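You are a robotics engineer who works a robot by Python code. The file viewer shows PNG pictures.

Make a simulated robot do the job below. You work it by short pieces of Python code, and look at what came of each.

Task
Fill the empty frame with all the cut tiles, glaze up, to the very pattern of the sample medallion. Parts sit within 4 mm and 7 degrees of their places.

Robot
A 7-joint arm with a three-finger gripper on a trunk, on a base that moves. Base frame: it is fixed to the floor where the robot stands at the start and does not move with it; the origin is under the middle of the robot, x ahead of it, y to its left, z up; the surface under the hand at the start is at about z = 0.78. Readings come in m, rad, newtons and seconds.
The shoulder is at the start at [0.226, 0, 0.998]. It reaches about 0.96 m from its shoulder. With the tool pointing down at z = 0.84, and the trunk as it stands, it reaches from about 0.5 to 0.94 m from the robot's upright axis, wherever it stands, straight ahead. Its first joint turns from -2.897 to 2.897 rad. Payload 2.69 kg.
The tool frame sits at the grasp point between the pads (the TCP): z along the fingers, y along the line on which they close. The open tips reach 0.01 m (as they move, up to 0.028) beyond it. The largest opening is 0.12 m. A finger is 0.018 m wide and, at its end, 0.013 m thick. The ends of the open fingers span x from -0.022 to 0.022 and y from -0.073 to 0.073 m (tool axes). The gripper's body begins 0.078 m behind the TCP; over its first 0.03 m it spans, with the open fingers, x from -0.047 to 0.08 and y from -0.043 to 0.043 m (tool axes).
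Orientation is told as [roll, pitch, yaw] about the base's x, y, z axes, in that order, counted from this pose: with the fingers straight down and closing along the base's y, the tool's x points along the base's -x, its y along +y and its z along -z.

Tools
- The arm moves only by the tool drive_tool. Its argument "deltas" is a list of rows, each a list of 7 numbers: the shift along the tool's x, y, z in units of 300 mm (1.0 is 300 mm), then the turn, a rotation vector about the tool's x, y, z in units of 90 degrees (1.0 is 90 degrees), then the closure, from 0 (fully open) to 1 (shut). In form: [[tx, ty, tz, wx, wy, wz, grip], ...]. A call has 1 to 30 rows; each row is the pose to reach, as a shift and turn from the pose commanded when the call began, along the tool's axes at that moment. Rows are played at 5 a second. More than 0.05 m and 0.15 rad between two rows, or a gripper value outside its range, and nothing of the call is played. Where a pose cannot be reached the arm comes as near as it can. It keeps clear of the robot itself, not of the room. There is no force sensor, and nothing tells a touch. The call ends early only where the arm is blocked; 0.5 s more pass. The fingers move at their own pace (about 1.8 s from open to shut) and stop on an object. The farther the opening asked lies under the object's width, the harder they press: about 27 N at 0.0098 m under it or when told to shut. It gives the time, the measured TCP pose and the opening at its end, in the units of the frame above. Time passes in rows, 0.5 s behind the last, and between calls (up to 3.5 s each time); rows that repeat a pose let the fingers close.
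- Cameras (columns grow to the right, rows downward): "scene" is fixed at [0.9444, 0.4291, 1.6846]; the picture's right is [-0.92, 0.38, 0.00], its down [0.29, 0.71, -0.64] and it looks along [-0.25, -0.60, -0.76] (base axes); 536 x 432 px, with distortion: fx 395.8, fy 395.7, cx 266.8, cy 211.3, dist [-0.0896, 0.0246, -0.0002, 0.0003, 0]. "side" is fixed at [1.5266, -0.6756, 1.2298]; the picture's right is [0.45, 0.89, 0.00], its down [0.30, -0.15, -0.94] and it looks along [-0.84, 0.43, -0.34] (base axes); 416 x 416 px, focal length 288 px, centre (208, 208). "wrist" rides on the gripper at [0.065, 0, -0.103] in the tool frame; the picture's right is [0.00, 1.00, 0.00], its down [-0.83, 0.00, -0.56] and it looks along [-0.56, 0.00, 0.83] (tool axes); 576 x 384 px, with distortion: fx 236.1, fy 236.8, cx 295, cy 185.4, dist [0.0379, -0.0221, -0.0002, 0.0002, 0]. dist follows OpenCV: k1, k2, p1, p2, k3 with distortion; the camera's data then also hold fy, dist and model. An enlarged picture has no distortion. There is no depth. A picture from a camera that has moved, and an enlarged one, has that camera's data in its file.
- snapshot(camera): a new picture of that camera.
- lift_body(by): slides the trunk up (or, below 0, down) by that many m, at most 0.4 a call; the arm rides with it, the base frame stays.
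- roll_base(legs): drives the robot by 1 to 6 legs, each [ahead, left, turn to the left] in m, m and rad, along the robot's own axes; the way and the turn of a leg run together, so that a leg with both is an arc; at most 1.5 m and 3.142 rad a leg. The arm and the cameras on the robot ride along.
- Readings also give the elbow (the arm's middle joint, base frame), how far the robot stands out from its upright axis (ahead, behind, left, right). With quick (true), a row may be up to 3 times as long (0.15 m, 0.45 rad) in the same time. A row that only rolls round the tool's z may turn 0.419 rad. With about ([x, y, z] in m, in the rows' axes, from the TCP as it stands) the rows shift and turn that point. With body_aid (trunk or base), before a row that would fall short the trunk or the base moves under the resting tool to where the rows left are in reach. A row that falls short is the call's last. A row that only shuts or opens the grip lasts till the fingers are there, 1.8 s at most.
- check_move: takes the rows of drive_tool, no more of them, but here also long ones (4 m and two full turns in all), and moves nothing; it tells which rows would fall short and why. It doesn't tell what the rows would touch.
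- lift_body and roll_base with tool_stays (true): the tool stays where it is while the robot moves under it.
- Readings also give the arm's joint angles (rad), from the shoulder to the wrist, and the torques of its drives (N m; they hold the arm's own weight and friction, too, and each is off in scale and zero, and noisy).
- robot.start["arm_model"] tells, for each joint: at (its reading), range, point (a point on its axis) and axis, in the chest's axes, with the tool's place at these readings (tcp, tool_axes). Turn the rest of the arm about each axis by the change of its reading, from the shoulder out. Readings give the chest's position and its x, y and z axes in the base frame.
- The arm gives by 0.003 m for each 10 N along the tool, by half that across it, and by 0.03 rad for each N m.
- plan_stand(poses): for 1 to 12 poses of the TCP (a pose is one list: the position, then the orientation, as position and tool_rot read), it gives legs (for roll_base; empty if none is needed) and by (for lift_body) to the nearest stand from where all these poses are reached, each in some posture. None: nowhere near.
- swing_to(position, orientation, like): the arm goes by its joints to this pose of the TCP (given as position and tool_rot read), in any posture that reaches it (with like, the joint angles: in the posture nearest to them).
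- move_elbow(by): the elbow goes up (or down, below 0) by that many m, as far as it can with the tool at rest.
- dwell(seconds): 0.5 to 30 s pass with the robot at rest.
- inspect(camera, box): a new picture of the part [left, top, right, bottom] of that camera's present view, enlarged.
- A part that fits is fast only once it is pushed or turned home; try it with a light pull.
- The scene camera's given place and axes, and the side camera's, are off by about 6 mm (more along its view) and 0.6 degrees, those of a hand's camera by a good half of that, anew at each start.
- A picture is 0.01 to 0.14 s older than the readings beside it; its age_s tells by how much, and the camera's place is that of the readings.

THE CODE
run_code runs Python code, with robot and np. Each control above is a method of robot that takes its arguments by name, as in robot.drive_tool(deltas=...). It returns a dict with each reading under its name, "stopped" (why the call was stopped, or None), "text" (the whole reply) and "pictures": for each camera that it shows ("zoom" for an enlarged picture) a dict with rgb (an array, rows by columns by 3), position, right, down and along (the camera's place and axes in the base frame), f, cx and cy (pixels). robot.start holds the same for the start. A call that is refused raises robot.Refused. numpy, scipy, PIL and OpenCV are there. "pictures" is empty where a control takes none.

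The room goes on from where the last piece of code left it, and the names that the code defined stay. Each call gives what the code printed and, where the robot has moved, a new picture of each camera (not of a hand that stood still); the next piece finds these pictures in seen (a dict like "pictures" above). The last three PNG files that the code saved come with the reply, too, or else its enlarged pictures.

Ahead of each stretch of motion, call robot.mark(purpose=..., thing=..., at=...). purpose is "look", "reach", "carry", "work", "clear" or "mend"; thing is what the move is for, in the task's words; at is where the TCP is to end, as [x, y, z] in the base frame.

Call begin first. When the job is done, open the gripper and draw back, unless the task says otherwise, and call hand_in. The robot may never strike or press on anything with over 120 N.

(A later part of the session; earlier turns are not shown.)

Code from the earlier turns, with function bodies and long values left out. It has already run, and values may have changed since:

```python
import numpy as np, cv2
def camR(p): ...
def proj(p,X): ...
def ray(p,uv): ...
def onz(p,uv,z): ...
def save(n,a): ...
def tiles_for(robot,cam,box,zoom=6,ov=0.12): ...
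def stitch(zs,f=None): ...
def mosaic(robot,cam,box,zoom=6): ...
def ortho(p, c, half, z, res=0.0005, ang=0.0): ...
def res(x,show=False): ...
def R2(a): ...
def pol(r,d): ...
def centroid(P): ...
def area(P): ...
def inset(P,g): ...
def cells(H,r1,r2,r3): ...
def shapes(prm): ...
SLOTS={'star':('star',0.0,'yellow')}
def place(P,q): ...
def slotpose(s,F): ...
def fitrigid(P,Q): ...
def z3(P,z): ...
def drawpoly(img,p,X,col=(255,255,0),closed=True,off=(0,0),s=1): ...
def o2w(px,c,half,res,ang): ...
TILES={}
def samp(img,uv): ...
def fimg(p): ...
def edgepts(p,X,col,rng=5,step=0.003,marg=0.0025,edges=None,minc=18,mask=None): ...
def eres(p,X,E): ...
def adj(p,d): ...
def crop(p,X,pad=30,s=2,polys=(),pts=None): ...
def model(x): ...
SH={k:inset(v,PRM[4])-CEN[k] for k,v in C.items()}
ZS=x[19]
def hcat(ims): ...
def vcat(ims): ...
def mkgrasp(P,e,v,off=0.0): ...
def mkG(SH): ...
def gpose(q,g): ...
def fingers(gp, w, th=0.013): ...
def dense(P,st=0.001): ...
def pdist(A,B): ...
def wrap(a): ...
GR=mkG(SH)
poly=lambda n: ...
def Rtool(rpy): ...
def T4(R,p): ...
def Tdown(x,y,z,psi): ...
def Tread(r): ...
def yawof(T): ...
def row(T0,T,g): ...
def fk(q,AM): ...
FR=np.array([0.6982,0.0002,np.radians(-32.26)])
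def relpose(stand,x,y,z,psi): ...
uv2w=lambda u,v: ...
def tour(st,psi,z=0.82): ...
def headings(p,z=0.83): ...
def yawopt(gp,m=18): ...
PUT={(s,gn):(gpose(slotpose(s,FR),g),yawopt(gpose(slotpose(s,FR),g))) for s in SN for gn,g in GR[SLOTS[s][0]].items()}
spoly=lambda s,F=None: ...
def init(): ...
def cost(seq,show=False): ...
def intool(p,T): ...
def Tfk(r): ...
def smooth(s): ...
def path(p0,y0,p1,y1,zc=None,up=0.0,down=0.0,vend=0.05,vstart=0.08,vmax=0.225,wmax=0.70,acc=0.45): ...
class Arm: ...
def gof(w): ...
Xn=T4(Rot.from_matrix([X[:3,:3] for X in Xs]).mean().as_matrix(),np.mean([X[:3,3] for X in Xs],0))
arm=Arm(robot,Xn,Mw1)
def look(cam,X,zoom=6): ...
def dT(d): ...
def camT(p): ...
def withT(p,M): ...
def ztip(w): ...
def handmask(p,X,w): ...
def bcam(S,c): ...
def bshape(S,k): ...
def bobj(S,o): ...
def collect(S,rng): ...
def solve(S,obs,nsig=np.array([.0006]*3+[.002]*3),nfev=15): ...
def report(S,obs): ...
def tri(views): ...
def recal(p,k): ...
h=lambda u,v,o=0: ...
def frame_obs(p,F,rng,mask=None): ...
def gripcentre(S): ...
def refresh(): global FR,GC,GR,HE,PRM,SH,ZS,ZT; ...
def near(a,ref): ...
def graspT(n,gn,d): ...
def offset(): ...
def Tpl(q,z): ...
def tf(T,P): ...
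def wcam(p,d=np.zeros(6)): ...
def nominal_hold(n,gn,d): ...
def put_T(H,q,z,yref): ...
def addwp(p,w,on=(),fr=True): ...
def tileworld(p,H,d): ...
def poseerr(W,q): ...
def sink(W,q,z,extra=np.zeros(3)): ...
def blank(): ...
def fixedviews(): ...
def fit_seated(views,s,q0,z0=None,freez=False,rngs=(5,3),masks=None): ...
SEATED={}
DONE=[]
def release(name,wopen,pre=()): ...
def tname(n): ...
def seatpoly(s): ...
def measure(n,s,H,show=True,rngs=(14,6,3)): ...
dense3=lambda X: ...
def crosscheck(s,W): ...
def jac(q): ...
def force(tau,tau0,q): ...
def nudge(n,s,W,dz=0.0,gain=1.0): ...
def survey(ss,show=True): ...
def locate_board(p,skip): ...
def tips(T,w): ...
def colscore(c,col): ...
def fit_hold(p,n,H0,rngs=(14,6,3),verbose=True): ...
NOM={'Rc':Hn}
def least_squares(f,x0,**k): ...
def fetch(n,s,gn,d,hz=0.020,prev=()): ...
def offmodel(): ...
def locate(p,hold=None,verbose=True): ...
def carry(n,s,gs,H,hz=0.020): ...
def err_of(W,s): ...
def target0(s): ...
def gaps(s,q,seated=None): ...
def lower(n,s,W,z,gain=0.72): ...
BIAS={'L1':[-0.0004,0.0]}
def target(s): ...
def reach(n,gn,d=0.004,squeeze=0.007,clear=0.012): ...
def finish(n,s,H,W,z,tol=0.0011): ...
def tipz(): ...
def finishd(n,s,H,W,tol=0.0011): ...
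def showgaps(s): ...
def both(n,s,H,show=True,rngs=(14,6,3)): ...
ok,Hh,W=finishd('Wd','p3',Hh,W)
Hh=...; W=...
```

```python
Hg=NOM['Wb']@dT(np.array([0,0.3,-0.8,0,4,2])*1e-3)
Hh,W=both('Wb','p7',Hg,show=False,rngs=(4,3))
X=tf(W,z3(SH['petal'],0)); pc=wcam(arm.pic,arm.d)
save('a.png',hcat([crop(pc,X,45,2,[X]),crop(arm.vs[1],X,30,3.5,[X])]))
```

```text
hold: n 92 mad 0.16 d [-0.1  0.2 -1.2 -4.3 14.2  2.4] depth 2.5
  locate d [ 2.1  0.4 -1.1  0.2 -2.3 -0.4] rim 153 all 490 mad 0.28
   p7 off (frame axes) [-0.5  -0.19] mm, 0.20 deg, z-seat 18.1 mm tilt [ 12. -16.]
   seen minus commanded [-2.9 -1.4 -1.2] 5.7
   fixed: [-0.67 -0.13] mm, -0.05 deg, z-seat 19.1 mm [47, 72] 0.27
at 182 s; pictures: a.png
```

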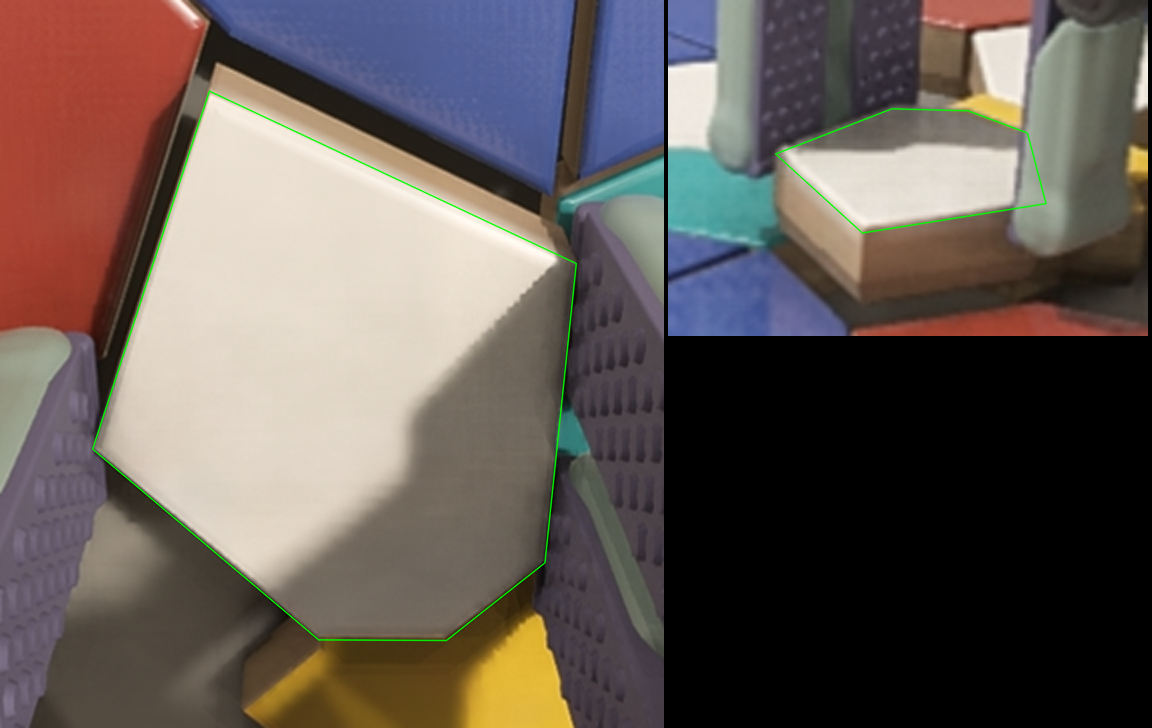

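```python
def fetch(n,s,gn,d,hz=0.0205,prev=()):
    NOM[n]=reach(n,gn,d)
    if prev: survey(prev,show=False)
    p=mosaic(robot,'wrist',[192,64,384,256],zoom=3); H=fit_hold(p,n,NOM[n],(8,4,3)); arm.Hg=H
    assert np.linalg.norm((np.linalg.inv(NOM[n])@H)[:2,2])<0.06
    carry(n,s,gn,H,hz)
    return both(n,s,H,rngs=(5,3))
BIAS['p7']=[0.0001,-0.0002]
ok,Hh,W=finishd('Wb','p7',Hh,W)
if ok:
    Hh,W=fetch('Tc','p0','s1',0.0038,prev=['p7','p6','star','R0','r0','L0','L3']); showgaps('p0')
```

```text
aim z-seat 6.7
t182.6 rows3  [ 0.7349 -0.041   0.8363] yaw102.4 err [-0.3 -0.5  0.2] [1.3 1.2 2.4] w 0.0453 q [-1.29, 1.66, 1.44, 1.93, 1.45, 1.66, 0.71]
   tq [-0.24, 14.6, -11.01, -1.79, -0.05, -0.24, -0.17]
  hold: n 91 mad 0.14 d [-0.2  0.2 -1.3 -3.2 12.6  3. ] depth 2.5
  locate d [ 2.6 -0.2 -0.7  0.8 -0.2 -0.9] rim 147 all 453 mad 0.30
   p7 off (frame axes) [0.24 0.  ] mm, -0.07 deg, z-seat 7.5 mm tilt [  6. -12.]
   seen minus commanded [-2.7 -1.7  0.6] 3.0
   fixed: [ 0.73 -0.52] mm, 0.23 deg, z-seat 8.3 mm [42, 78] 0.16
   tips over seat 5.0
t184.4 rows5  [ 0.7336 -0.0407  0.8629] yaw102.4 err [-1.5 -0.2 -1.2] [1.8 0.6 2.2] w 0.0531 q [-1.29, 1.69, 1.4, 1.91, 1.4, 1.69, 0.71]
t187.3 rows12  [ 0.6961 -0.2734  0.8251] yaw126.4 err [-0.3 -0.9 -0.8] [ 3.3  2.  -0.5] w 0.0458 q [-0.87, 1.77, 1.5, 2.12, 1.36, 1.52, -0.31]
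  width expected 0.0455
p7 off (frame axes) [-0.2   0.75] mm, -0.65 deg, z-seat 0.1 mm tilt [-3. -9.] [96, 95] 0.2 | scene only [-0.21  0.63] mm, -0.50 deg 0.32
p6 off (frame axes) [-0.18  1.17] mm, -0.07 deg, z-seat 0.1 mm tilt [21. 10.] [81, 95] 0.11 | scene only [-0.15  1.33] mm, 0.07 de 0.14
star off (frame axes) [0.16 0.64] mm, 0.10 deg, z-seat 0.1 mm tilt [  7. -10.] [112, 104] 0.17 | scene only [0.15 0.56] mm, 0.20 deg 0.23
R0 off (frame axes) [-1.44  0.97] mm, -0.54 deg, z-seat -0.4 mm tilt [ 9. -6.] [130, 78] 0.1 | scene only [-1.53  1.19] mm, -0.43 deg 0.13
r0 off (frame axes) [0.43 0.43] mm, 0.72 deg, z-seat -0.2 mm tilt [ 14. -17.] [112, 112] 0.17 | scene only [0.4  0.39] mm, 0.68 deg 0.14
L0 off (frame axes) [-0.57 -0.58] mm, 0.36 deg, z-seat -0.2 mm tilt [ 5. -3.] [130, 92] 0.1 | scene only [-0.64 -0.57] mm, 0.40 de 0.07
L3 off (frame axes) [-1.16 -0.32] mm, -0.00 deg, z-seat 0.1 mm tilt [ 8. 10.] [108, 91] 0.07 | scene only [-0.93 -0.52] mm, -0.14 de 0.12
  hold: n 95 mad 0.15 d [ 0.1  0.1 -1.4  3.4 15.   2.9] depth 2.4
t190.0 rows11  [ 0.753  -0.0039  0.8508] yaw147.1 err [-0.4  0.8  0.9] [1.3 3.6 0.2] w 0.0389 q [-1.3, 1.74, 1.48, 1.8, 1.38, 1.62, 0.06]
   tq [-0.13, 15.35, -11.01, -2.39, -0.05, -0.33, -0.18]
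numpy/_core/fromnumeric.py:3860: RuntimeWarning: Mean of empty slice.
  return _methods._mean(a, axis=axis, dtype=dtype,
numpy/_core/_methods.py:144: RuntimeWarning: invalid value encountered in scalar divide
  ret = ret.dtype.type(ret / rcount)
  hold: n 0 mad nan d [0. 0. 0. 0. 0. 0.] depth 4.0
  locate d [ 3.8  0.4 -0.8  0.9 -2.  -0.8] rim 141 all 477 mad 0.42
   p0 off (frame axes) [-0.1   0.05] mm, -0.37 deg, z-seat 23.7 mm tilt [ 2. -3.]
   seen minus commanded [-2.1 -2.3  1.8] -0.3
   fixed: [ 0.05 -0.01] mm, -0.42 deg, z-seat 23.0 mm [0, 2] 0.23
p0 [('star', 0.8), ('star', 0.7), ('p7', -0.2), ('p7', -0.1), ('r0', 2.2), ('r0', 1.6), ('L0', 0.0), ('L0', -0.4), ('star', 0.6), ('star', 0.5)]
at 190 s; pictures: scene, wrist, side, a.png
```

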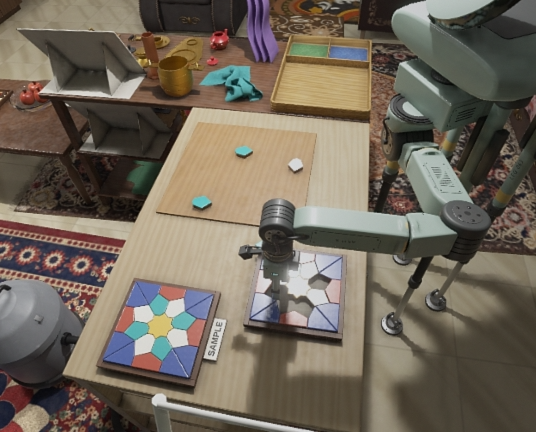

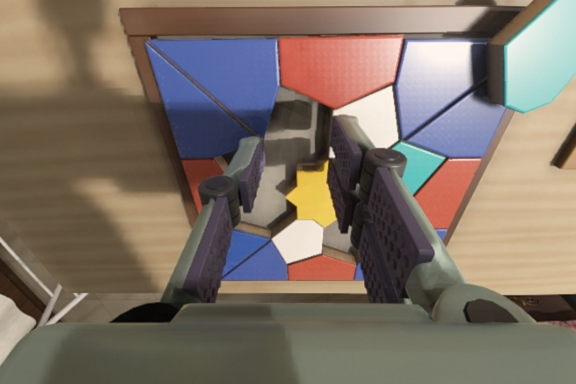

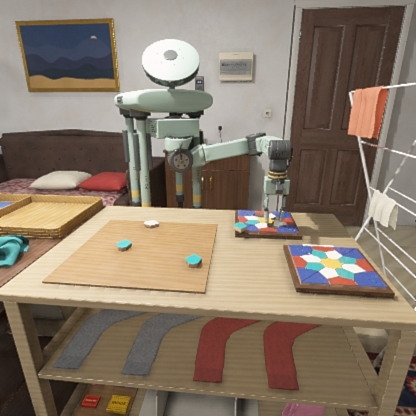

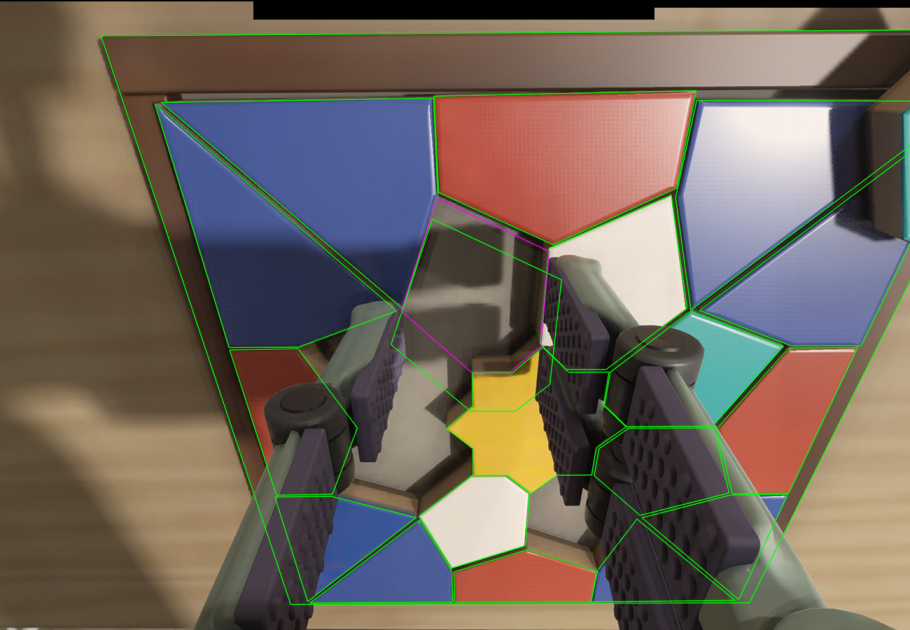

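```python
Xp=np.r_[place(np.array([[0.085,-0.12]]),FR)[0],0.815]
sc_=recal(look('scene',Xp),'sc'); sd_=recal(look('side',Xp),'sd')
wz=mosaic(robot,'wrist',[400,0,576,160],zoom=4)
save('a.png',hcat([cv2.resize(g['rgb'],None,fx=2,fy=2,interpolation=cv2.INTER_CUBIC) for g in(sc_,sd_)]))
save('b.png',wz['rgb'])
```

```text
at 190 s; pictures: a.png, b.png
```

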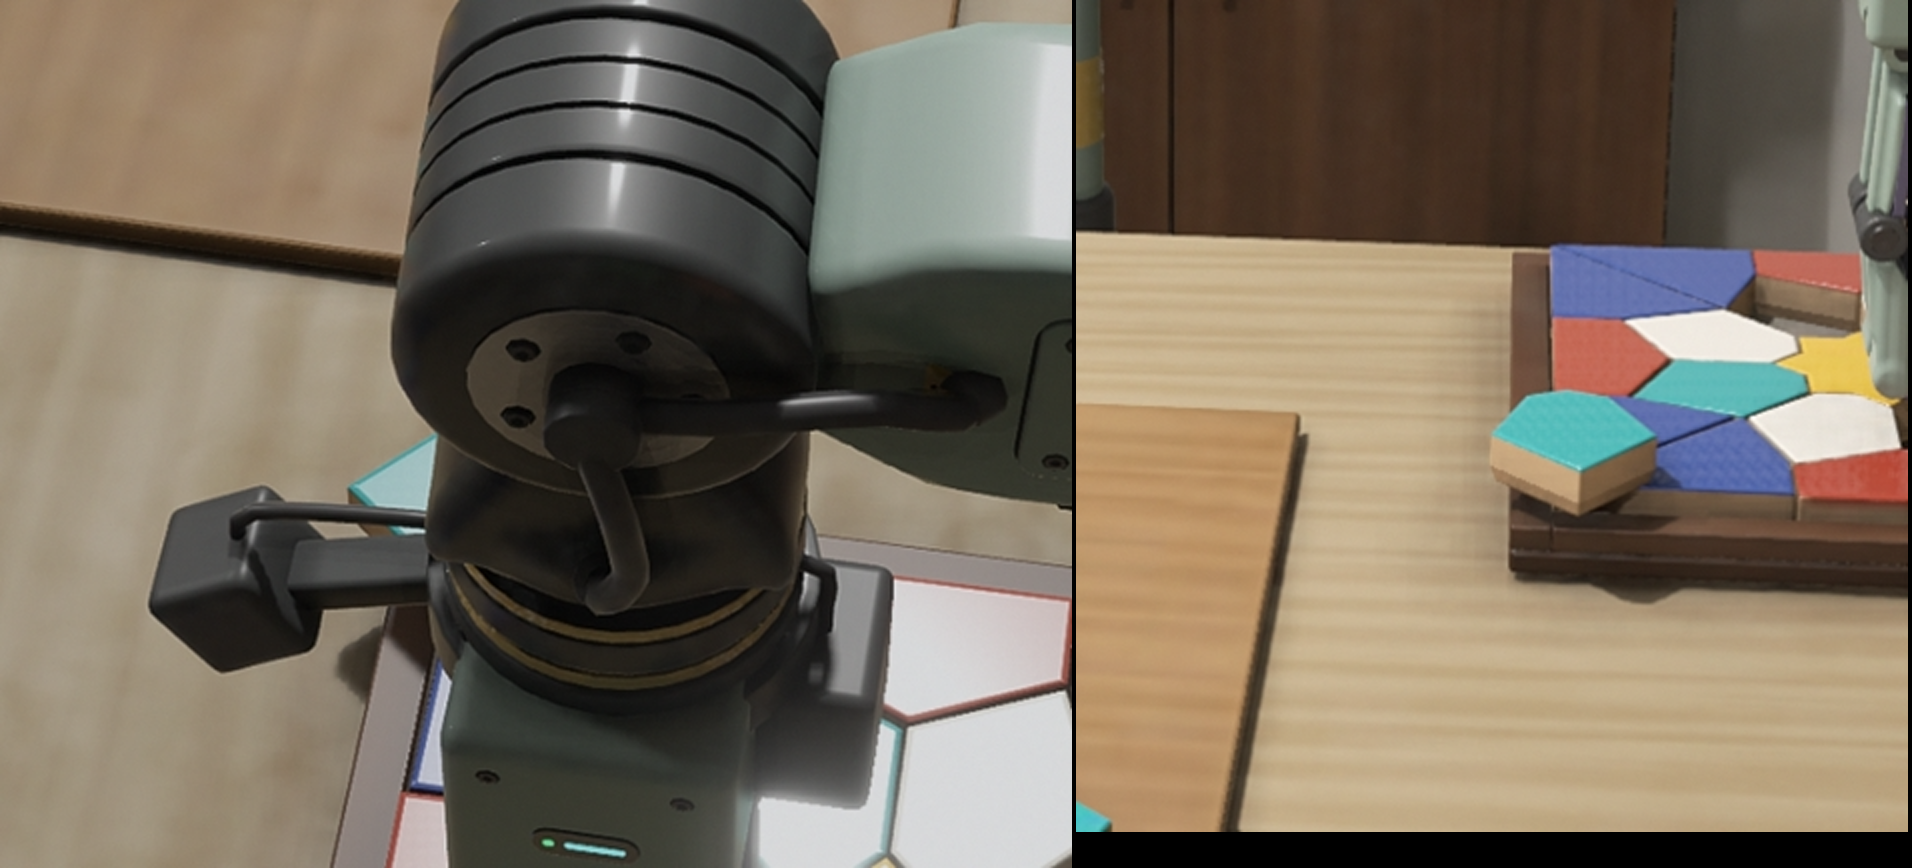

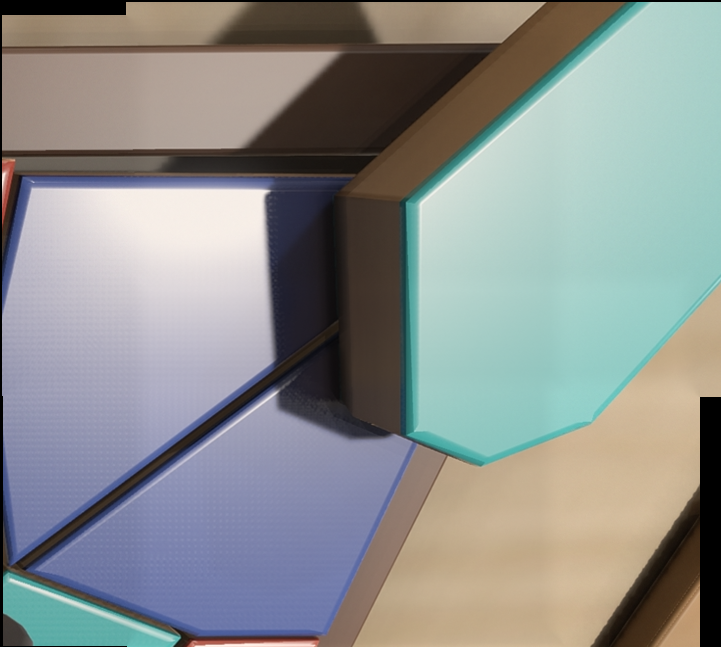

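```python
uv=np.array([h(*a_,1076) for a_ in[(1567,390),(1525,395),(1492,437),(1580,470),(1657,440),(1612,397)]])
Q=onz(sd_,uv,ZS+0.0162)[:,:2]
if area(Q)<0: Q=np.roll(Q[::-1],1,0)
q,e=fitrigid(SH['petal'],Q); print(q,e)
wzc=wcam(wz,arm.d)
Wl,nn,m=fit_seated([sd_],'p0',q,z0=ZS+0.0162,rngs=(5,3)); print(Wl[:3,3],nn,m)
for rg in((25,10,4),(5,3)):
    Wl,nn,m=fit_seated([sd_,wzc,sc_] if rg[0]<10 else [wzc],'p0',np.r_[Wl[:2,3],np.arctan2(Wl[1,0],Wl[0,0])],z0=ZS+0.0162,freez=rg[0]<10,rngs=rg); print(Wl[:3,3],np.arctan2(Wl[1,0],Wl[0,0]),Wl[:2,2],nn,m)
ql=np.r_[Wl[:2,3],np.arctan2(Wl[1,0],Wl[0,0])]; print('frame coords',R2(-FR[2])@(ql[:2]-FR[:2]),'z over seat',Wl[2,3]-ZS)
for gn in('s1','s2'):
    gp=gpose(ql,GR['petal'][gn]); print(gn,gp,yawopt(gp),PUT['p0',gn][1],PUT['p2',gn][1],PUT['p4',gn][1])
X=tf(Wl,z3(SH['petal'],0)); save('a.png',hcat([crop(sd_,X,30,4,[X]),crop(wzc,X,30,0.8,[X]),crop(sc_,X,30,2.5,[X])]))
```

```text
[ 0.72910591 -0.13794284 -0.90907999] 0.0016509096635886876
[ 0.72885641 -0.13804523  0.82100162] [93] 0.14932192323525323
[ 0.72824203 -0.13681527  0.82100156] -0.9047860540990664 [0.00000046 0.00000248] [59] 0.16978864258497922
[ 0.72798848 -0.13719419  0.82065062] -0.9038110114920247 [0.00843119 0.01040175] [93, 59, 24] 0.22557101261233514
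frame coords [ 0.09666507 -0.09965891] z over seat 0.015849073327182772
s1 [ 0.72773177 -0.13344449 -4.04540367] 128.21544356405707 147.74 237.73999999999998 None
s2 [ 0.72465511 -0.1389305  -0.11841285] -6.78455643594296 12.740000000000002 102.74 192.74
at 190 s; pictures: a.png
```

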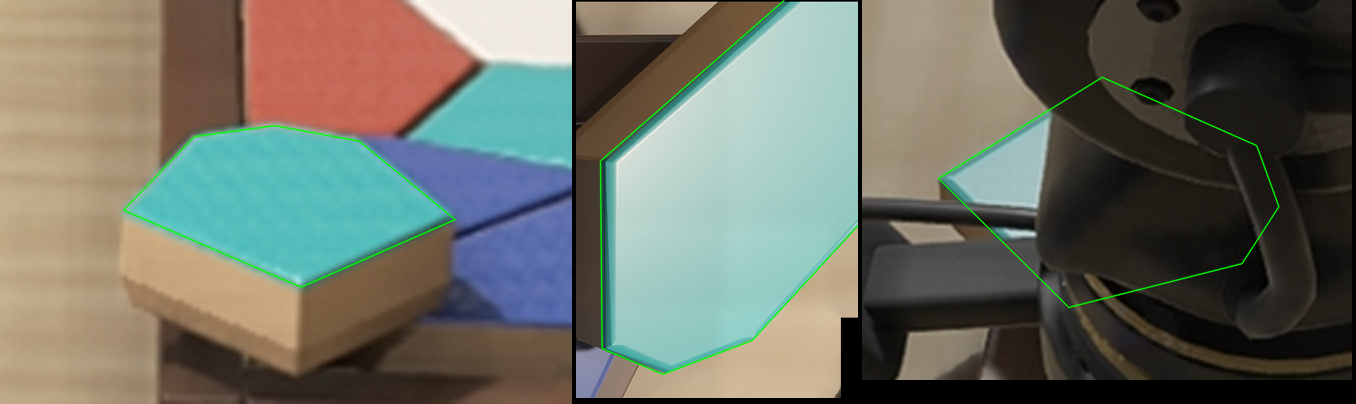

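```python
g=GR['petal']['s1']; gp=gpose(ql,g); yg=near(gp[2],np.radians(128)); zl=ZS+0.0160; dd=0.0055
Tg=Tdown(gp[0],gp[1],zl-dd+ztip(g['w']),yg)@T4(np.eye(3),-GC); NOM['Tc']=np.linalg.inv(Tg)@Tpl(ql,zl)
f,yw,_=offmodel(); tgt=Tg[:3,3]-f(yg)+np.r_[R2(FR[2])@[-0.0002,0.0006],0]
P,Y=path(arm.Tc[:3,3],arm.yaw,tgt,yg-yw,zc=0.872,up=0.012,down=0.02,vmax=0.16)
Ts=[Tdown(*p_,y) for p_,y in zip(P,Y)]; go=gof(g['w']+0.013); gs=[go]*len(P); Ts+=[Ts[-1]]*4; gs+=[go]+[gof(g['w']-0.009)]*3
print(arm.play(Ts,gs,dry=True),P.round(3).tolist())
robot.mark(purpose='mend',thing='teal tile',at=Tg[:3,3].tolist()); r=arm.play(Ts,gs); print(r['joint torques'])
p=mosaic(robot,'wrist',[192,64,384,256],zoom=3); Hh=fit_hold(p,'Tc',NOM['Tc'],(8,4,3))
sd=recal(look('side',arm.T[:3,3]-[0,0,0.02]),'sd'); save('a.png',hcat([p['rgb'][:450],sd['rgb']]))
```

```text
every row is in reach [[0.751, -0.014, 0.868], [0.746, -0.045, 0.871], [0.74, -0.075, 0.872], [0.734, -0.105, 0.87], [0.73, -0.128, 0.865], [0.729, -0.131, 0.851], [0.729, -0.131, 0.842]]
t192.9 rows11  [ 0.728  -0.1314  0.842 ] yaw128.0 err [-1.1 -0.3 -0.1] [-0.3 -0.3 -2.9] w 0.0455 q [-1.16, 1.74, 1.46, 2.02, 1.37, 1.6, 0.04]
[-0.26, 13.48, -10.5, -3.12, -0.07, -0.22, -0.13]
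  hold: n 94 mad 0.15 d [ 0.4  0.1 -1.4  0.2 13.9  9.7] depth 4.1
at 193 s; pictures: scene, wrist, side, a.png
```

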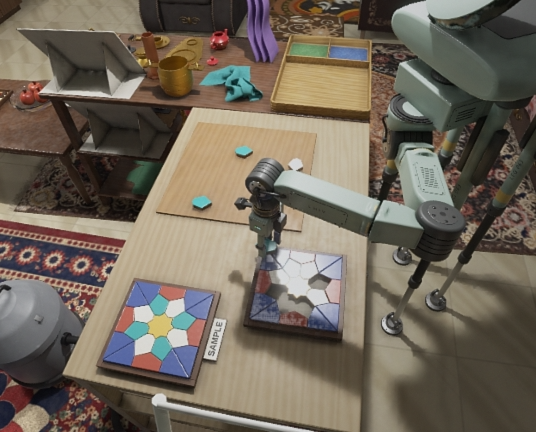

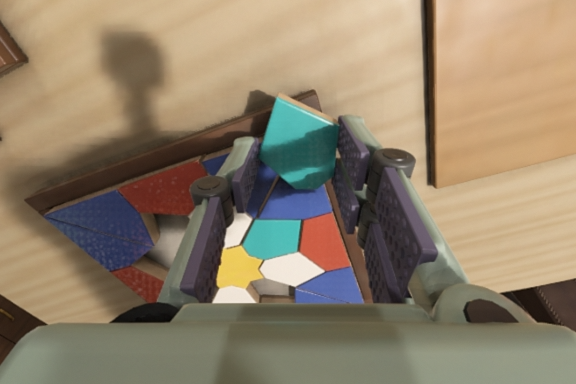

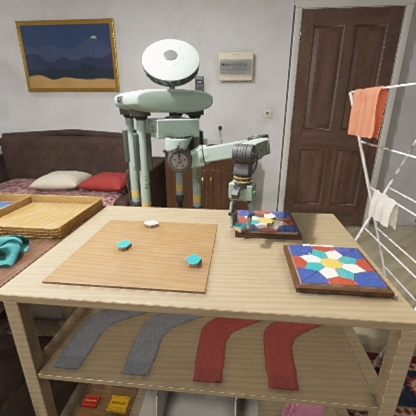

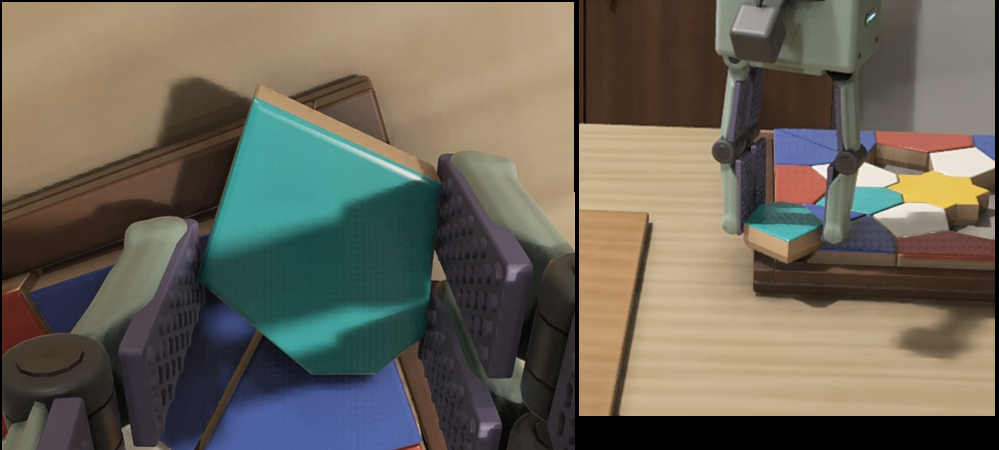

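```python
def carry(n,s,gs,H,hz=0.0205,zc=0.877,up=0.020,down=0.014,purpose='carry'):
    Th,yh=put_T(H,target(s),ZS+hz,np.radians(PUT[s,gs][1])); f,yw,_=offmodel()
    for vm in(0.15,0.17,0.19,0.225):
        P,Y=path(arm.Tc[:3,3],arm.yaw,Th[:3,3]-f(yh),yh-yw,zc=zc,up=up,down=down,vmax=vm,vstart=0.02,acc=0.25)
        if len(P)<=30: break
    Ts=[Tdown(*p,y) for p,y in zip(P,Y)]
    c=arm.play(Ts,[arm.g]*len(P),dry=True)
    if c!='every row is in reach': print(c); raise RuntimeError('not in reach')
    robot.mark(purpose=purpose,thing=tname(n),at=Th[:3,3].tolist())
    r=arm.play(Ts,[arm.g]*len(P)); assert not r['stopped']; print('   tq',r['joint torques'])
    assert r['gripper_width']>GR[TILES[n]['kind']][gs]['w']-0.003,'lost'
def refit_neighbours(ss,W,kind='petal',apply=True):
    p=arm.pic; pc=wcam(p,arm.d); mk0=handmask(p,Xn@HE,arm.last['gripper_width']); m=np.zeros(p['rgb'].shape[:2],np.uint8)
    if W is not None:
        X=tf(W,z3(SH[kind],0)); cv2.fillConvexPoly(m,cv2.convexHull(proj(pc,np.vstack([X,X-[0,0,0.016]])).astype(np.float32)).astype(np.int32),1); m=cv2.dilate(m,np.ones((15,15),np.uint8))
    mk=lambda P,uv: mk0(P,uv)|(m[np.clip(uv[:,1],0,m.shape[0]-1).astype(int),np.clip(uv[:,0],0,m.shape[1]-1).astype(int)]>0)
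    for s in ss:
        P=SH[SLOTS[s][0]]; q0=SEATED[s]; sg=np.array([.0005,.0005,.01]); e=np.zeros(3)
        for rg in(4,3):
            E=edgepts(pc,z3(place(P,q0+e),ZS),SLOTS[s][2],rg,step=0.002,mask=mk,minc=15)
            e=least_squares(lambda e:np.r_[eres(pc,z3(place(P,q0+e),ZS),E)/0.8,2*e/sg],e,loss='cauchy',x_scale=sg).x
        print('   %s n%d moved'%(s,len(E)),(R2(-FR[2])@e[:2]*1e3).round(2),round(np.degrees(e[2]),2),end=';')
        if apply: SEATED[s]=q0+e
    print()
carry('Tc','p0','s1',Hh,zc=0.865,up=0.010,down=0.008,purpose='mend'); Hh,W=both('Tc','p0',Hh,rngs=(5,3))
refit_neighbours(['p7','L0','r0','star','R0','p6','R1','L3'],W); showgaps('p0'); print(poseerr(W,target('p0')))
```

```text
t195.1 rows9  [ 0.7525 -0.0046  0.8497] yaw146.7 err [-0.7  0.   1.8] [3.9 0.1 2.7] w 0.0455 q [-1.3, 1.74, 1.48, 1.81, 1.39, 1.62, 0.06]
   tq [0.06, 16.02, -11.58, -2.36, -0.12, -0.25, -0.13]
  hold: n 85 mad 0.11 d [ 0.4  0.1 -1.1  8.3 14.   8.8] depth 4.4
  locate d [ 3.1  0.1  0.2  0.6 -1.6 -1.6] rim 170 all 532 mad 0.51
   p0 off (frame axes) [-0.1   0.02] mm, -0.04 deg, z-seat 22.3 mm tilt [  6. -20.]
   seen minus commanded [-2.4 -2.4  1.7] 3.1
   fixed: [0.22 0.29] mm, -0.50 deg, z-seat 22.9 mm [49, 71] 0.15
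   p7 n27 moved [0.03 0.21] -0.39;   L0 n77 moved [-0.04  0.02] 0.15;   r0 n80 moved [-0.07  0.01] -0.04;   star n29 moved [-0.01 -0.03] 0.27;   R0 n85 moved [ 0.03 -0.3 ] -0.15;   p6 n10 moved [ 0.1  -0.22] -0.01;   R1 n74 moved [ 0.08 -0.11] 0.03;   L3 n90 moved [0.05 0.19] 0.18;
p0 [('star', 0.8), ('star', 0.6), ('p7', -0.3), ('p7', -0.1), ('r0', 2.3), ('r0', 1.7), ('L0', 0.0), ('L0', -0.6), ('star', 0.6), ('star', 0.4)]
off (frame axes) [ 0.12 -0.  ] mm, 0.04 deg, z-seat 22.5 mm
at 195 s; pictures: scene, wrist, side, a.png
```

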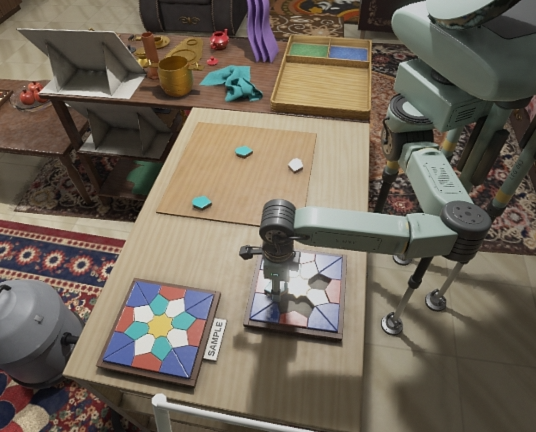

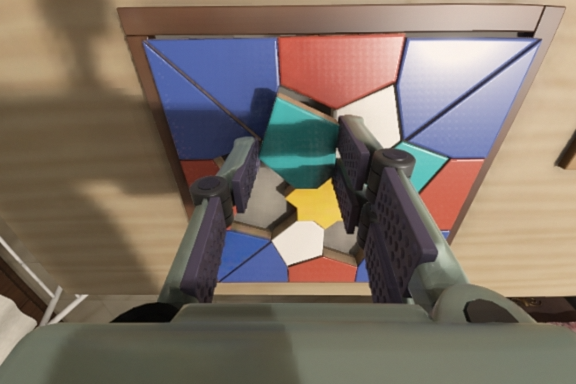

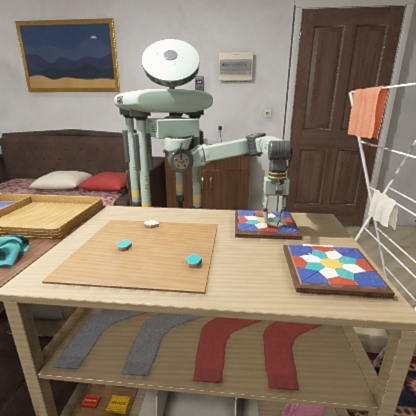

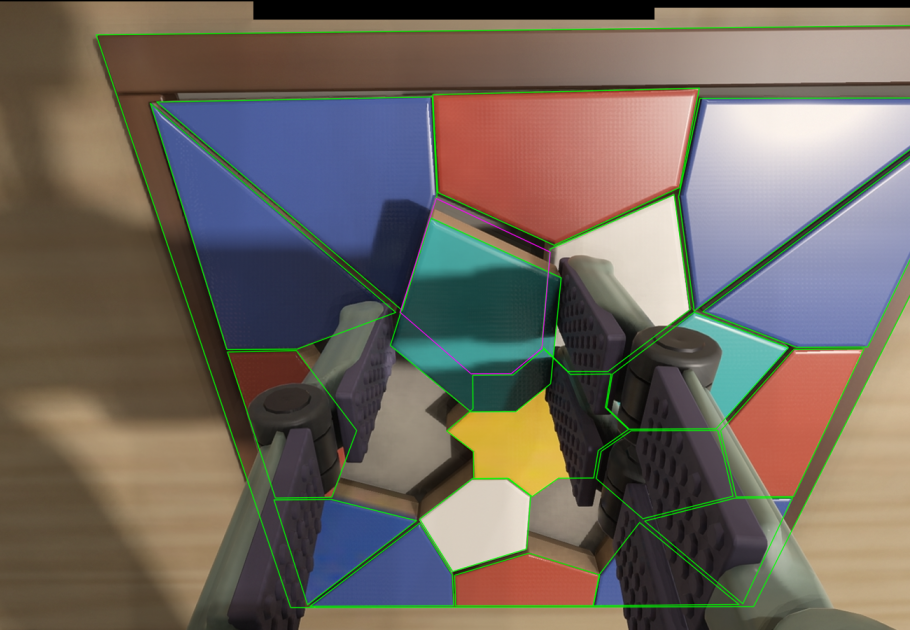

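```python
BIAS['p0']=[0.0002,0.0002]; print((R2(-FR[2])@(target('p0')-target0('p0'))[:2]*1e3).round(2))
z=W[2,3]-tipz()+0.0039; lower('Tc','p0',W,ZS+z); print(z,'tq',arm.last['joint torques'])
Hh,W=both('Tc','p0',Hh,rngs=(5,3)); print('tips over seat %.1f'%((tipz()-ZS)*1e3))
refit_neighbours(['p7','L0','r0','star','R0','R1'],W)
```

```text
[-0.38  1.04]
t196.2 rows3  [ 0.751  -0.0038  0.8341] yaw146.7 err [-2.3  0.7  0.7] [ 3.9 -1.8  4.2] w 0.0455 q [-1.31, 1.73, 1.5, 1.82, 1.41, 1.6, 0.05]
0.008576064920704937 tq [-0.11, 14.63, -10.27, -2.47, -0.25, 0.15, -0.07]
  hold: n 85 mad 0.13 d [ 0.6  0.1 -0.5  3.6  2.1  8.9] depth 5.0
  locate d [ 3.6 -0.4 -1.   1.1 -0.7 -0.7] rim 164 all 498 mad 0.28
   p0 off (frame axes) [-0.47 -1.02] mm, 0.07 deg, z-seat 7.9 mm tilt [-4. -8.]
   seen minus commanded [-3.3 -2.8  1.2] 4.4
   fixed: [-0.32 -0.7 ] mm, -0.33 deg, z-seat 8.1 mm [49, 88] 0.22
tips over seat 2.9
   p7 n21 moved [-0.4  -0.82] 0.11;   L0 n73 moved [-0.    0.07] -0.08;   r0 n61 moved [-0.06  0.07] 0.05;   star n32 moved [ 0.11 -0.06] -0.02;   R0 n85 moved [-0.01 -0.01] -0.01;   R1 n69 moved [ 0.02 -0.03] 0.07;
at 196 s; pictures: scene, wrist, side, a.png
```

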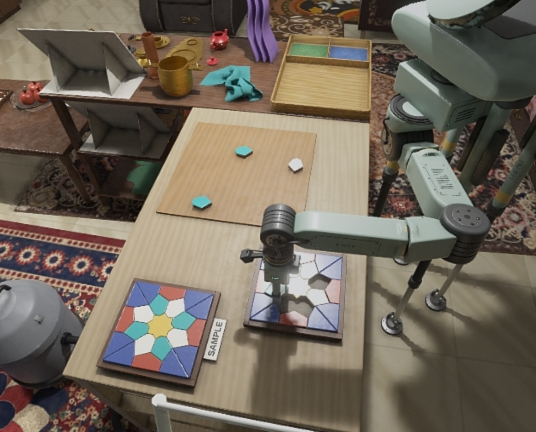

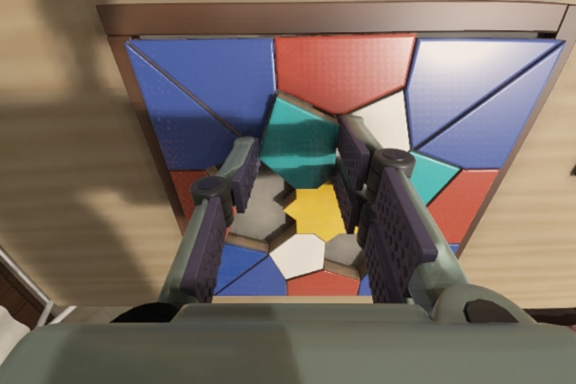

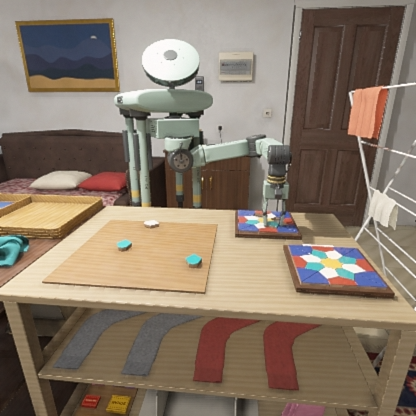

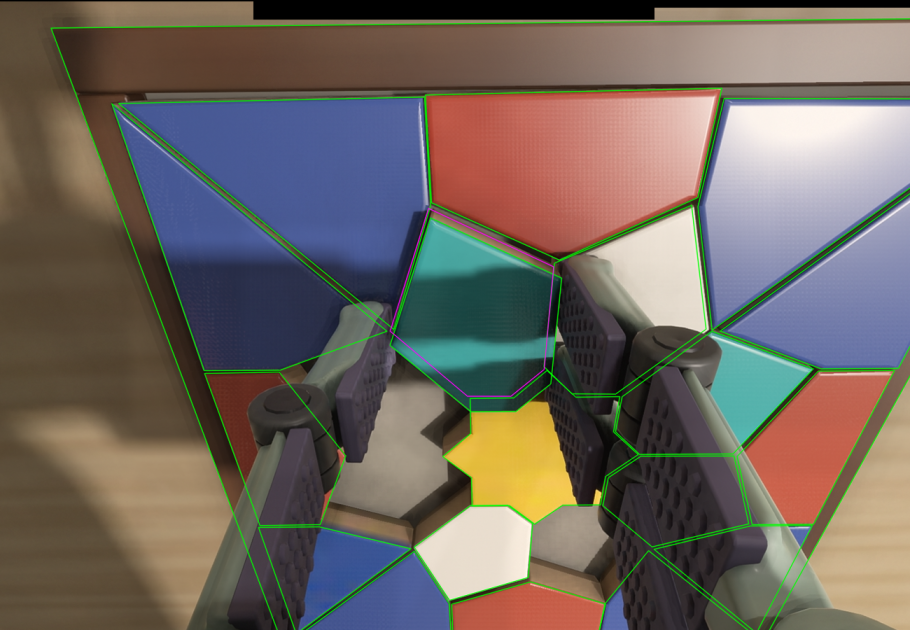

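```python
def release(name,wopen,lift=0.0):
    T=arm.Tc; go=gof(wopen); up=[T4(T[:3,:3],T[:3,3]+[0,0,h_]) for h_ in(lift,lift,0.005,0.015,0.028)]
    robot.mark(purpose='clear',thing=name,at=up[-1][:3,3].tolist())
    return arm.play(up,[go]*5)
release('teal tile',0.0455+0.008,0.0008); DONE.append('Tc')
NOM['Td']=reach('Td','s2',0.0055,squeeze=0.009)
a,b=survey(['p0','p7','p6','p5','p3','star','L0','R0','r0','L2','r2'])
p=mosaic(robot,'wrist',[192,64,384,256],zoom=3); Hh=fit_hold(p,'Td',NOM['Td'],(8,4,3))
for s in('p4','p1','p2'): showgaps(s)
```

```text
t197.9 rows5  [ 0.7522 -0.0055  0.8619] yaw146.7 err [-1.1 -1.   0.4] [ 2.7 -2.   4.8] w 0.0537 q [-1.3, 1.76, 1.46, 1.81, 1.37, 1.63, 0.06]
t202.4 rows19  [ 0.65   -0.535   0.8239] yaw178.0 err [-1.2 -2.2 -0.4] [2.9 1.3 5.2] w 0.0458 q [-0.14, 1.85, 1.64, 1.81, 1.31, 1.44, -1.61]
  width expected 0.0455
p0 off (frame axes) [-0.79 -0.55] mm, -0.31 deg, z-seat -0.1 mm tilt [  8. -11.] [88, 95] 0.14 | scene only [-0.85 -0.45] mm, -0.03 de 0.12
p7 off (frame axes) [-0.31  0.32] mm, 0.04 deg, z-seat -0.1 mm tilt [ -3. -21.] [96, 95] 0.18 | scene only [0.03 0.95] mm, -0.71 deg 0.72
p6 off (frame axes) [-0.18  1.17] mm, -0.35 deg, z-seat 0.1 mm tilt [15.  2.] [93, 95] 0.16 | scene only [-0.15  1.26] mm, -0.33 de 0.26
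p5 off (frame axes) [0.18 0.68] mm, -0.17 deg, z-seat 0.3 mm tilt [ 1. -7.] [95, 95] 0.15 | scene only [0.23 0.54] mm, -0.13 deg 0.2
p3 off (frame axes) [1.16 0.68] mm, 0.50 deg, z-seat 0.2 mm tilt [ 2. -9.] [96, 95] 0.18 | scene only [1.19 0.52] mm, 0.60 deg 0.25
star off (frame axes) [-0.01  0.66] mm, 0.20 deg, z-seat 0.2 mm tilt [-2. -4.] [112, 101] 0.19 | scene only [-0.01  0.58] mm, 0.20 deg 0.24
L0 off (frame axes) [-0.56 -0.54] mm, 0.30 deg, z-seat -0.3 mm tilt [ 4. -3.] [108, 79] 0.1 | scene only [-0.64 -0.54] mm, 0.33 de 0.08
R0 off (frame axes) [-1.42  0.98] mm, -0.52 deg, z-seat -0.4 mm tilt [10. -8.] [130, 78] 0.1 | scene only [-1.52  1.2 ] mm, -0.39 deg 0.12
r0 off (frame axes) [0.44 0.47] mm, 0.75 deg, z-seat -0.1 mm tilt [ 17. -20.] [111, 112] 0.17 | scene only [0.41 0.41] mm, 0.69 deg 0.19
L2 off (frame axes) [-0.18  1.1 ] mm, 0.41 deg, z-seat 0.1 mm tilt [ 12. -11.] [129, 82] 0.16 | scene only [-0.18  1.17] mm, 0.70 deg 0.14
r2 off (frame axes) [-0.4  -0.12] mm, -0.09 deg, z-seat 0.1 mm tilt [ 14. -12.] [112, 112] 0.1 | scene only [-0.41 -0.1 ] mm, -0.07 deg 0.09
  hold: n 79 mad 0.09 d [ 0.5  0.1  0.2 12.4  1.3 -5.3] depth 5.7
p4 [('star', 0.7), ('star', 0.8), ('p3', 0.9), ('p3', 0.8), ('r2', 1.1), ('r2', 1.4), ('L2', 0.8), ('L2', 0.6), ('p5', 1.2), ('p5', 1.5), ('star', 1.0), ('star', 1.1)]
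p1 [('star', 0.8), ('star', 0.7), ('p0', 0.6), ('p0', 0.8), ('R1', 1.1), ('R1', 1.1), ('r1', 1.2), ('r1', 0.6), ('star', 0.8), ('star', 0.8)]
p2 [('star', 0.6), ('star', 0.7), ('r1', 0.6), ('r1', 0.4), ('L1', 1.0), ('L1', 1.1), ('p3', 0.4), ('p3', 0.5), ('star', 1.1), ('star', 1.2)]
at 202 s; pictures: scene, wrist, side, a.png
```

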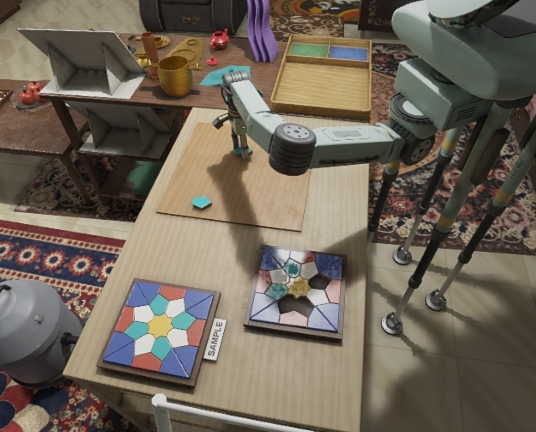

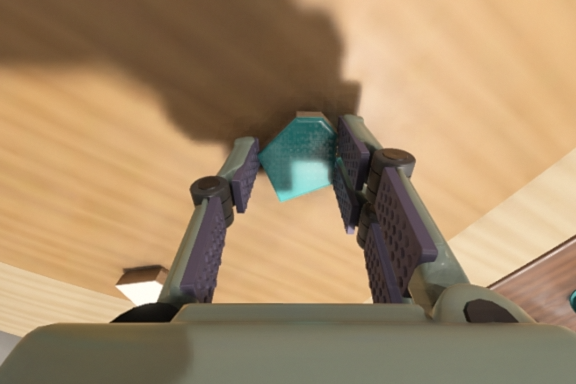

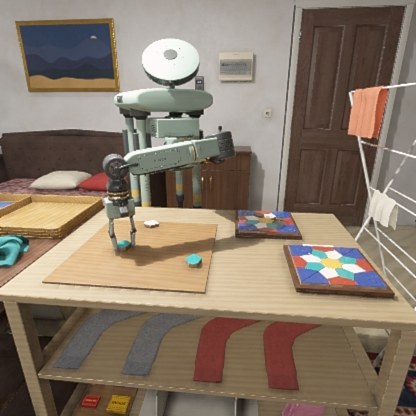

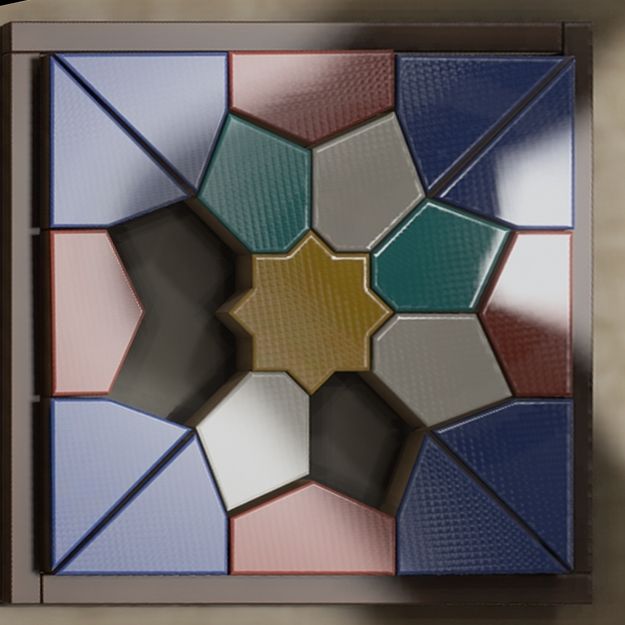

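```python
def survey(ss,show=True,views=None):
    a,b=views or fixedviews(); out=[]
    for s in ss:
        q0=SEATED.get(s,target(s)); W,n,m=fit_seated([a,b],s,q0,freez=True,rngs=(5,3,3))
        SEATED[s]=np.r_[W[:2,3],np.arctan2(W[1,0],W[0,0])]; q=slotpose(s,FR)
        out.append('%s %s %.1fdeg z%.1f t%d m%.2f'%(s,(R2(-FR[2])@(W[:2,3]-q[:2])*1e3).round(1),np.degrees(wrap(SEATED[s][2]-q[2])),(W[2,3]-ZS)*1e3,np.linalg.norm(W[:2,2])*1e3,m))
    print(' | '.join(out))
    if show: save('a.png',ortho(a,FR,0.125,ZS,0.0004,FR[2]))
    return a,b
survey(list(SEATED),show=False,views=(a,b))
carry('Td','p4','s2',Hh); Hh,W=both('Td','p4',Hh,rngs=(5,3)); refit_neighbours(['p3','p5','star','L2','r2'],W); showgaps('p4'); print(poseerr(W,target('p4')))
```

```text
star [-0.   0.7] 0.2deg z0.2 t4 m0.19 | R2 [-0.5 -0.3] 0.1deg z0.2 t9 m0.10 | r2 [-0.6 -0.1] -0.1deg z0.1 t18 m0.10 | R3 [-0.1  0.3] 0.3deg z0.1 t3 m0.07 | R1 [-0.3  0.6] -0.1deg z-0.0 t3 m0.16 | L2 [-0.4  1. ] 0.4deg z0.1 t16 m0.16 | R0 [-1.3  0.9] -0.5deg z-0.4 t12 m0.10 | L1 [-0.1  0.1] 0.5deg z-0.4 t15 m0.18 | L0 [-0.4 -0.4] 0.3deg z-0.3 t5 m0.10 | r0 [0.6 0.5] 0.7deg z-0.1 t25 m0.17 | r1 [0.  0.1] 1.0deg z-0.2 t2 m0.08 | r3 [-0.3  0.3] -0.2deg z0.1 t14 m0.17 | L3 [-1.1 -0.5] -0.1deg z-0.1 t16 m0.10 | p6 [-0.1  1.1] -0.4deg z0.1 t15 m0.17 | p5 [0.1 0.6] -0.2deg z0.3 t7 m0.16 | p3 [1.1 0.7] 0.5deg z0.2 t9 m0.19 | p7 [-0.2  0.3] 0.0deg z-0.1 t21 m0.18 | p0 [-0.8  0.1] -0.6deg z-0.1 t13 m0.12
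t207.6 rows24  [0.6473 0.0136 0.8468] yaw193.1 err [-2.2  0.8  0.8] [ 1.3 -1.3  2.8] w 0.0458 q [-1.59, 1.7, 1.4, 2.12, 1.37, 1.65, -0.77]
   tq [0.03, 12.96, -10.63, -2.43, -0.17, -0.29, -0.12]
  hold: n 83 mad 0.18 d [ 0.5  0.2  0.2  9.3  0.7 -2. ] depth 5.7
  locate d [ 3.7  1.2  0.6 -0.3 -2.1  0.4] rim 92 all 446 mad 0.32
   p4 off (frame axes) [-1.23 -0.7 ] mm, 0.07 deg, z-seat 20.9 mm tilt [4. 6.]
   seen minus commanded [-2.7 -2.9  1. ] 1.4
   fixed: [-1.3  -0.49] mm, -0.05 deg, z-seat 21.3 mm [34, 39] 0.26
   p3 n66 moved [-0.09  0.05] -0.15;   p5 n11 moved [-0.22 -0.38] -0.03;   star n59 moved [-0.01 -0.04] -0.05;   L2 n68 moved [-0.05 -0.1 ] 0.27;   r2 n28 moved [ 0.04 -0.07] 0.21;
p4 [('star', 0.8), ('star', 0.8), ('p3', 1.1), ('p3', 1.1), ('r2', 1.3), ('r2', 1.3), ('L2', 1.0), ('L2', 0.7), ('p5', 1.1), ('p5', 1.3), ('star', 0.9), ('star', 0.9)]
off (frame axes) [-1.21 -0.73] mm, 0.07 deg, z-seat 20.9 mm
at 208 s; pictures: scene, wrist, side, a.png
```

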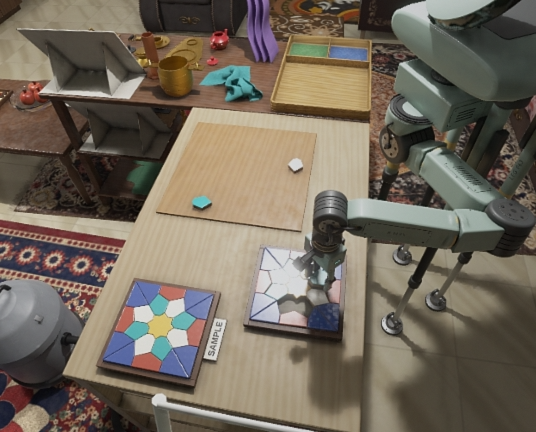

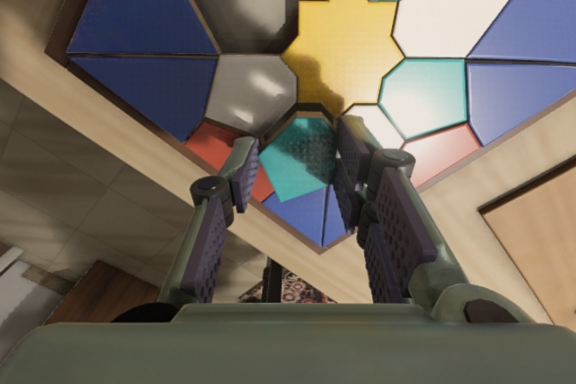

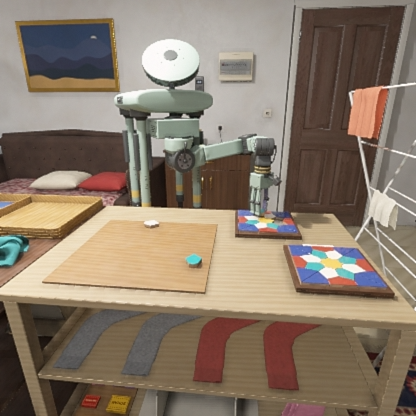

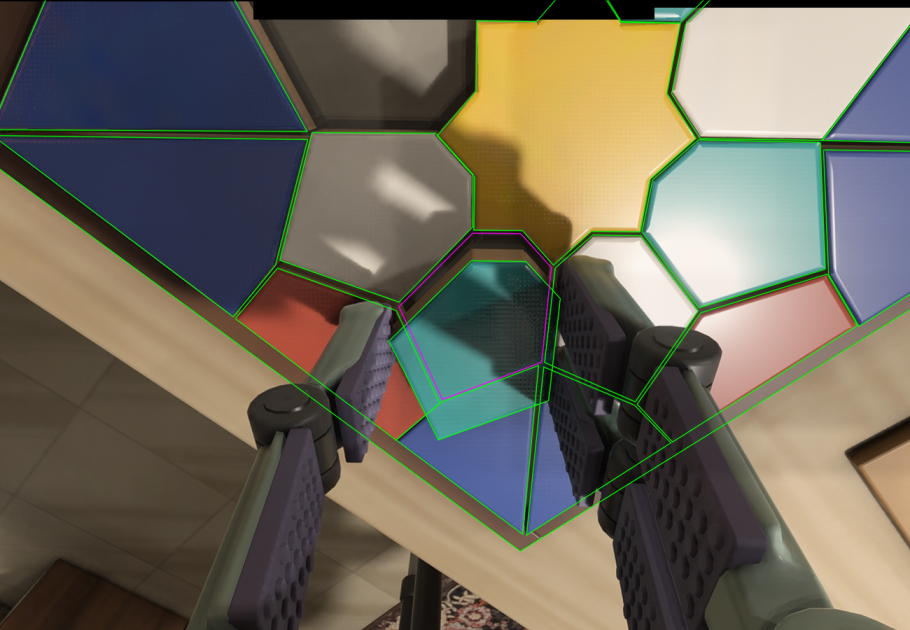

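```python
def finishd(n,s,H,W,tol=0.0012):
    z=W[2,3]-tipz()+0.0040; print('  aim z-seat %.1f'%(z*1e3))
    assert err_of(W,s)[0]<0.004 and np.linalg.norm(W[:2,2])<0.06
    lower(n,s,W,ZS+z); print('   tq',arm.last['joint torques'])
    H,W=both(n,s,H,show=False,rngs=(5,3)); e,em=err_of(W,s); tz=tipz()-ZS; print('   tips over seat %.1f'%(tz*1e3))
    ok=e<tol and W[2,3]-ZS<min(z+0.0018,0.0115) and np.linalg.norm(W[:2,2])<0.06
    if ok: release(tname(n),arm.last['gripper_width']+0.008,0.0007 if tz<0.0033 else 0.0); DONE.append(n)
    else: print('NOT RELEASED',e,em)
    return ok,H,W
def fetch(n,s,gn,d,prev=()):
    NOM[n]=reach(n,gn,d,squeeze=0.009)
    if prev: survey(prev,show=False)
    p=mosaic(robot,'wrist',[192,64,384,256],zoom=3); H=fit_hold(p,n,NOM[n],(8,4,3)); arm.Hg=H
    assert np.linalg.norm((np.linalg.inv(NOM[n])@H)[:2,2])<0.06
    carry(n,s,gn,H)
    return both(n,s,H,rngs=(5,3))
ok,Hh,W=finishd('Td','p4',Hh,W)
if ok:
    Hh,W=fetch('Wc','p1','s1',0.0052,prev=['p4','p3','p5','star','L2','r2','p0'])
    refit_neighbours(['p0','star','R1','r1','p3','L1'],W); showgaps('p1'); print(poseerr(W,target('p1')))
    S2=dict(SEATED); S2['p1']=target('p1'); print([(a_,round(float(b_)*1e3,1)) for a_,b_ in gaps('p2',target('p2'),S2)])
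```

```text
aim z-seat 9.7
t208.7 rows3  [0.6498 0.0123 0.834 ] yaw193.0 err [-0.7 -0.4 -0.2] [ 1.6 -0.8  2.2] w 0.0458 q [-1.59, 1.69, 1.43, 2.12, 1.4, 1.63, -0.77]
   tq [-0.25, 12.68, -10.58, -2.93, -0.15, -0.29, -0.08]
  hold: n 82 mad 0.16 d [ 0.5  0.2  0.2  9.4 -0.2 -3.5] depth 5.7
  locate d [ 3.1  1.5  0.1  0.3 -0.9 -0. ] rim 93 all 401 mad 0.28
   p4 off (frame axes) [ 1.29 -0.09] mm, -0.05 deg, z-seat 8.6 mm tilt [4. 5.]
   seen minus commanded [-1.3 -3.6  0.5] 1.7
   fixed: [ 1.32 -0.22] mm, -0.30 deg, z-seat 9.1 mm [33, 39] 0.08
   tips over seat 3.0
NOT RELEASED 0.0012977423287380571 0.0010667817303544602
at 209 s; pictures: scene, wrist, side, a.png
```

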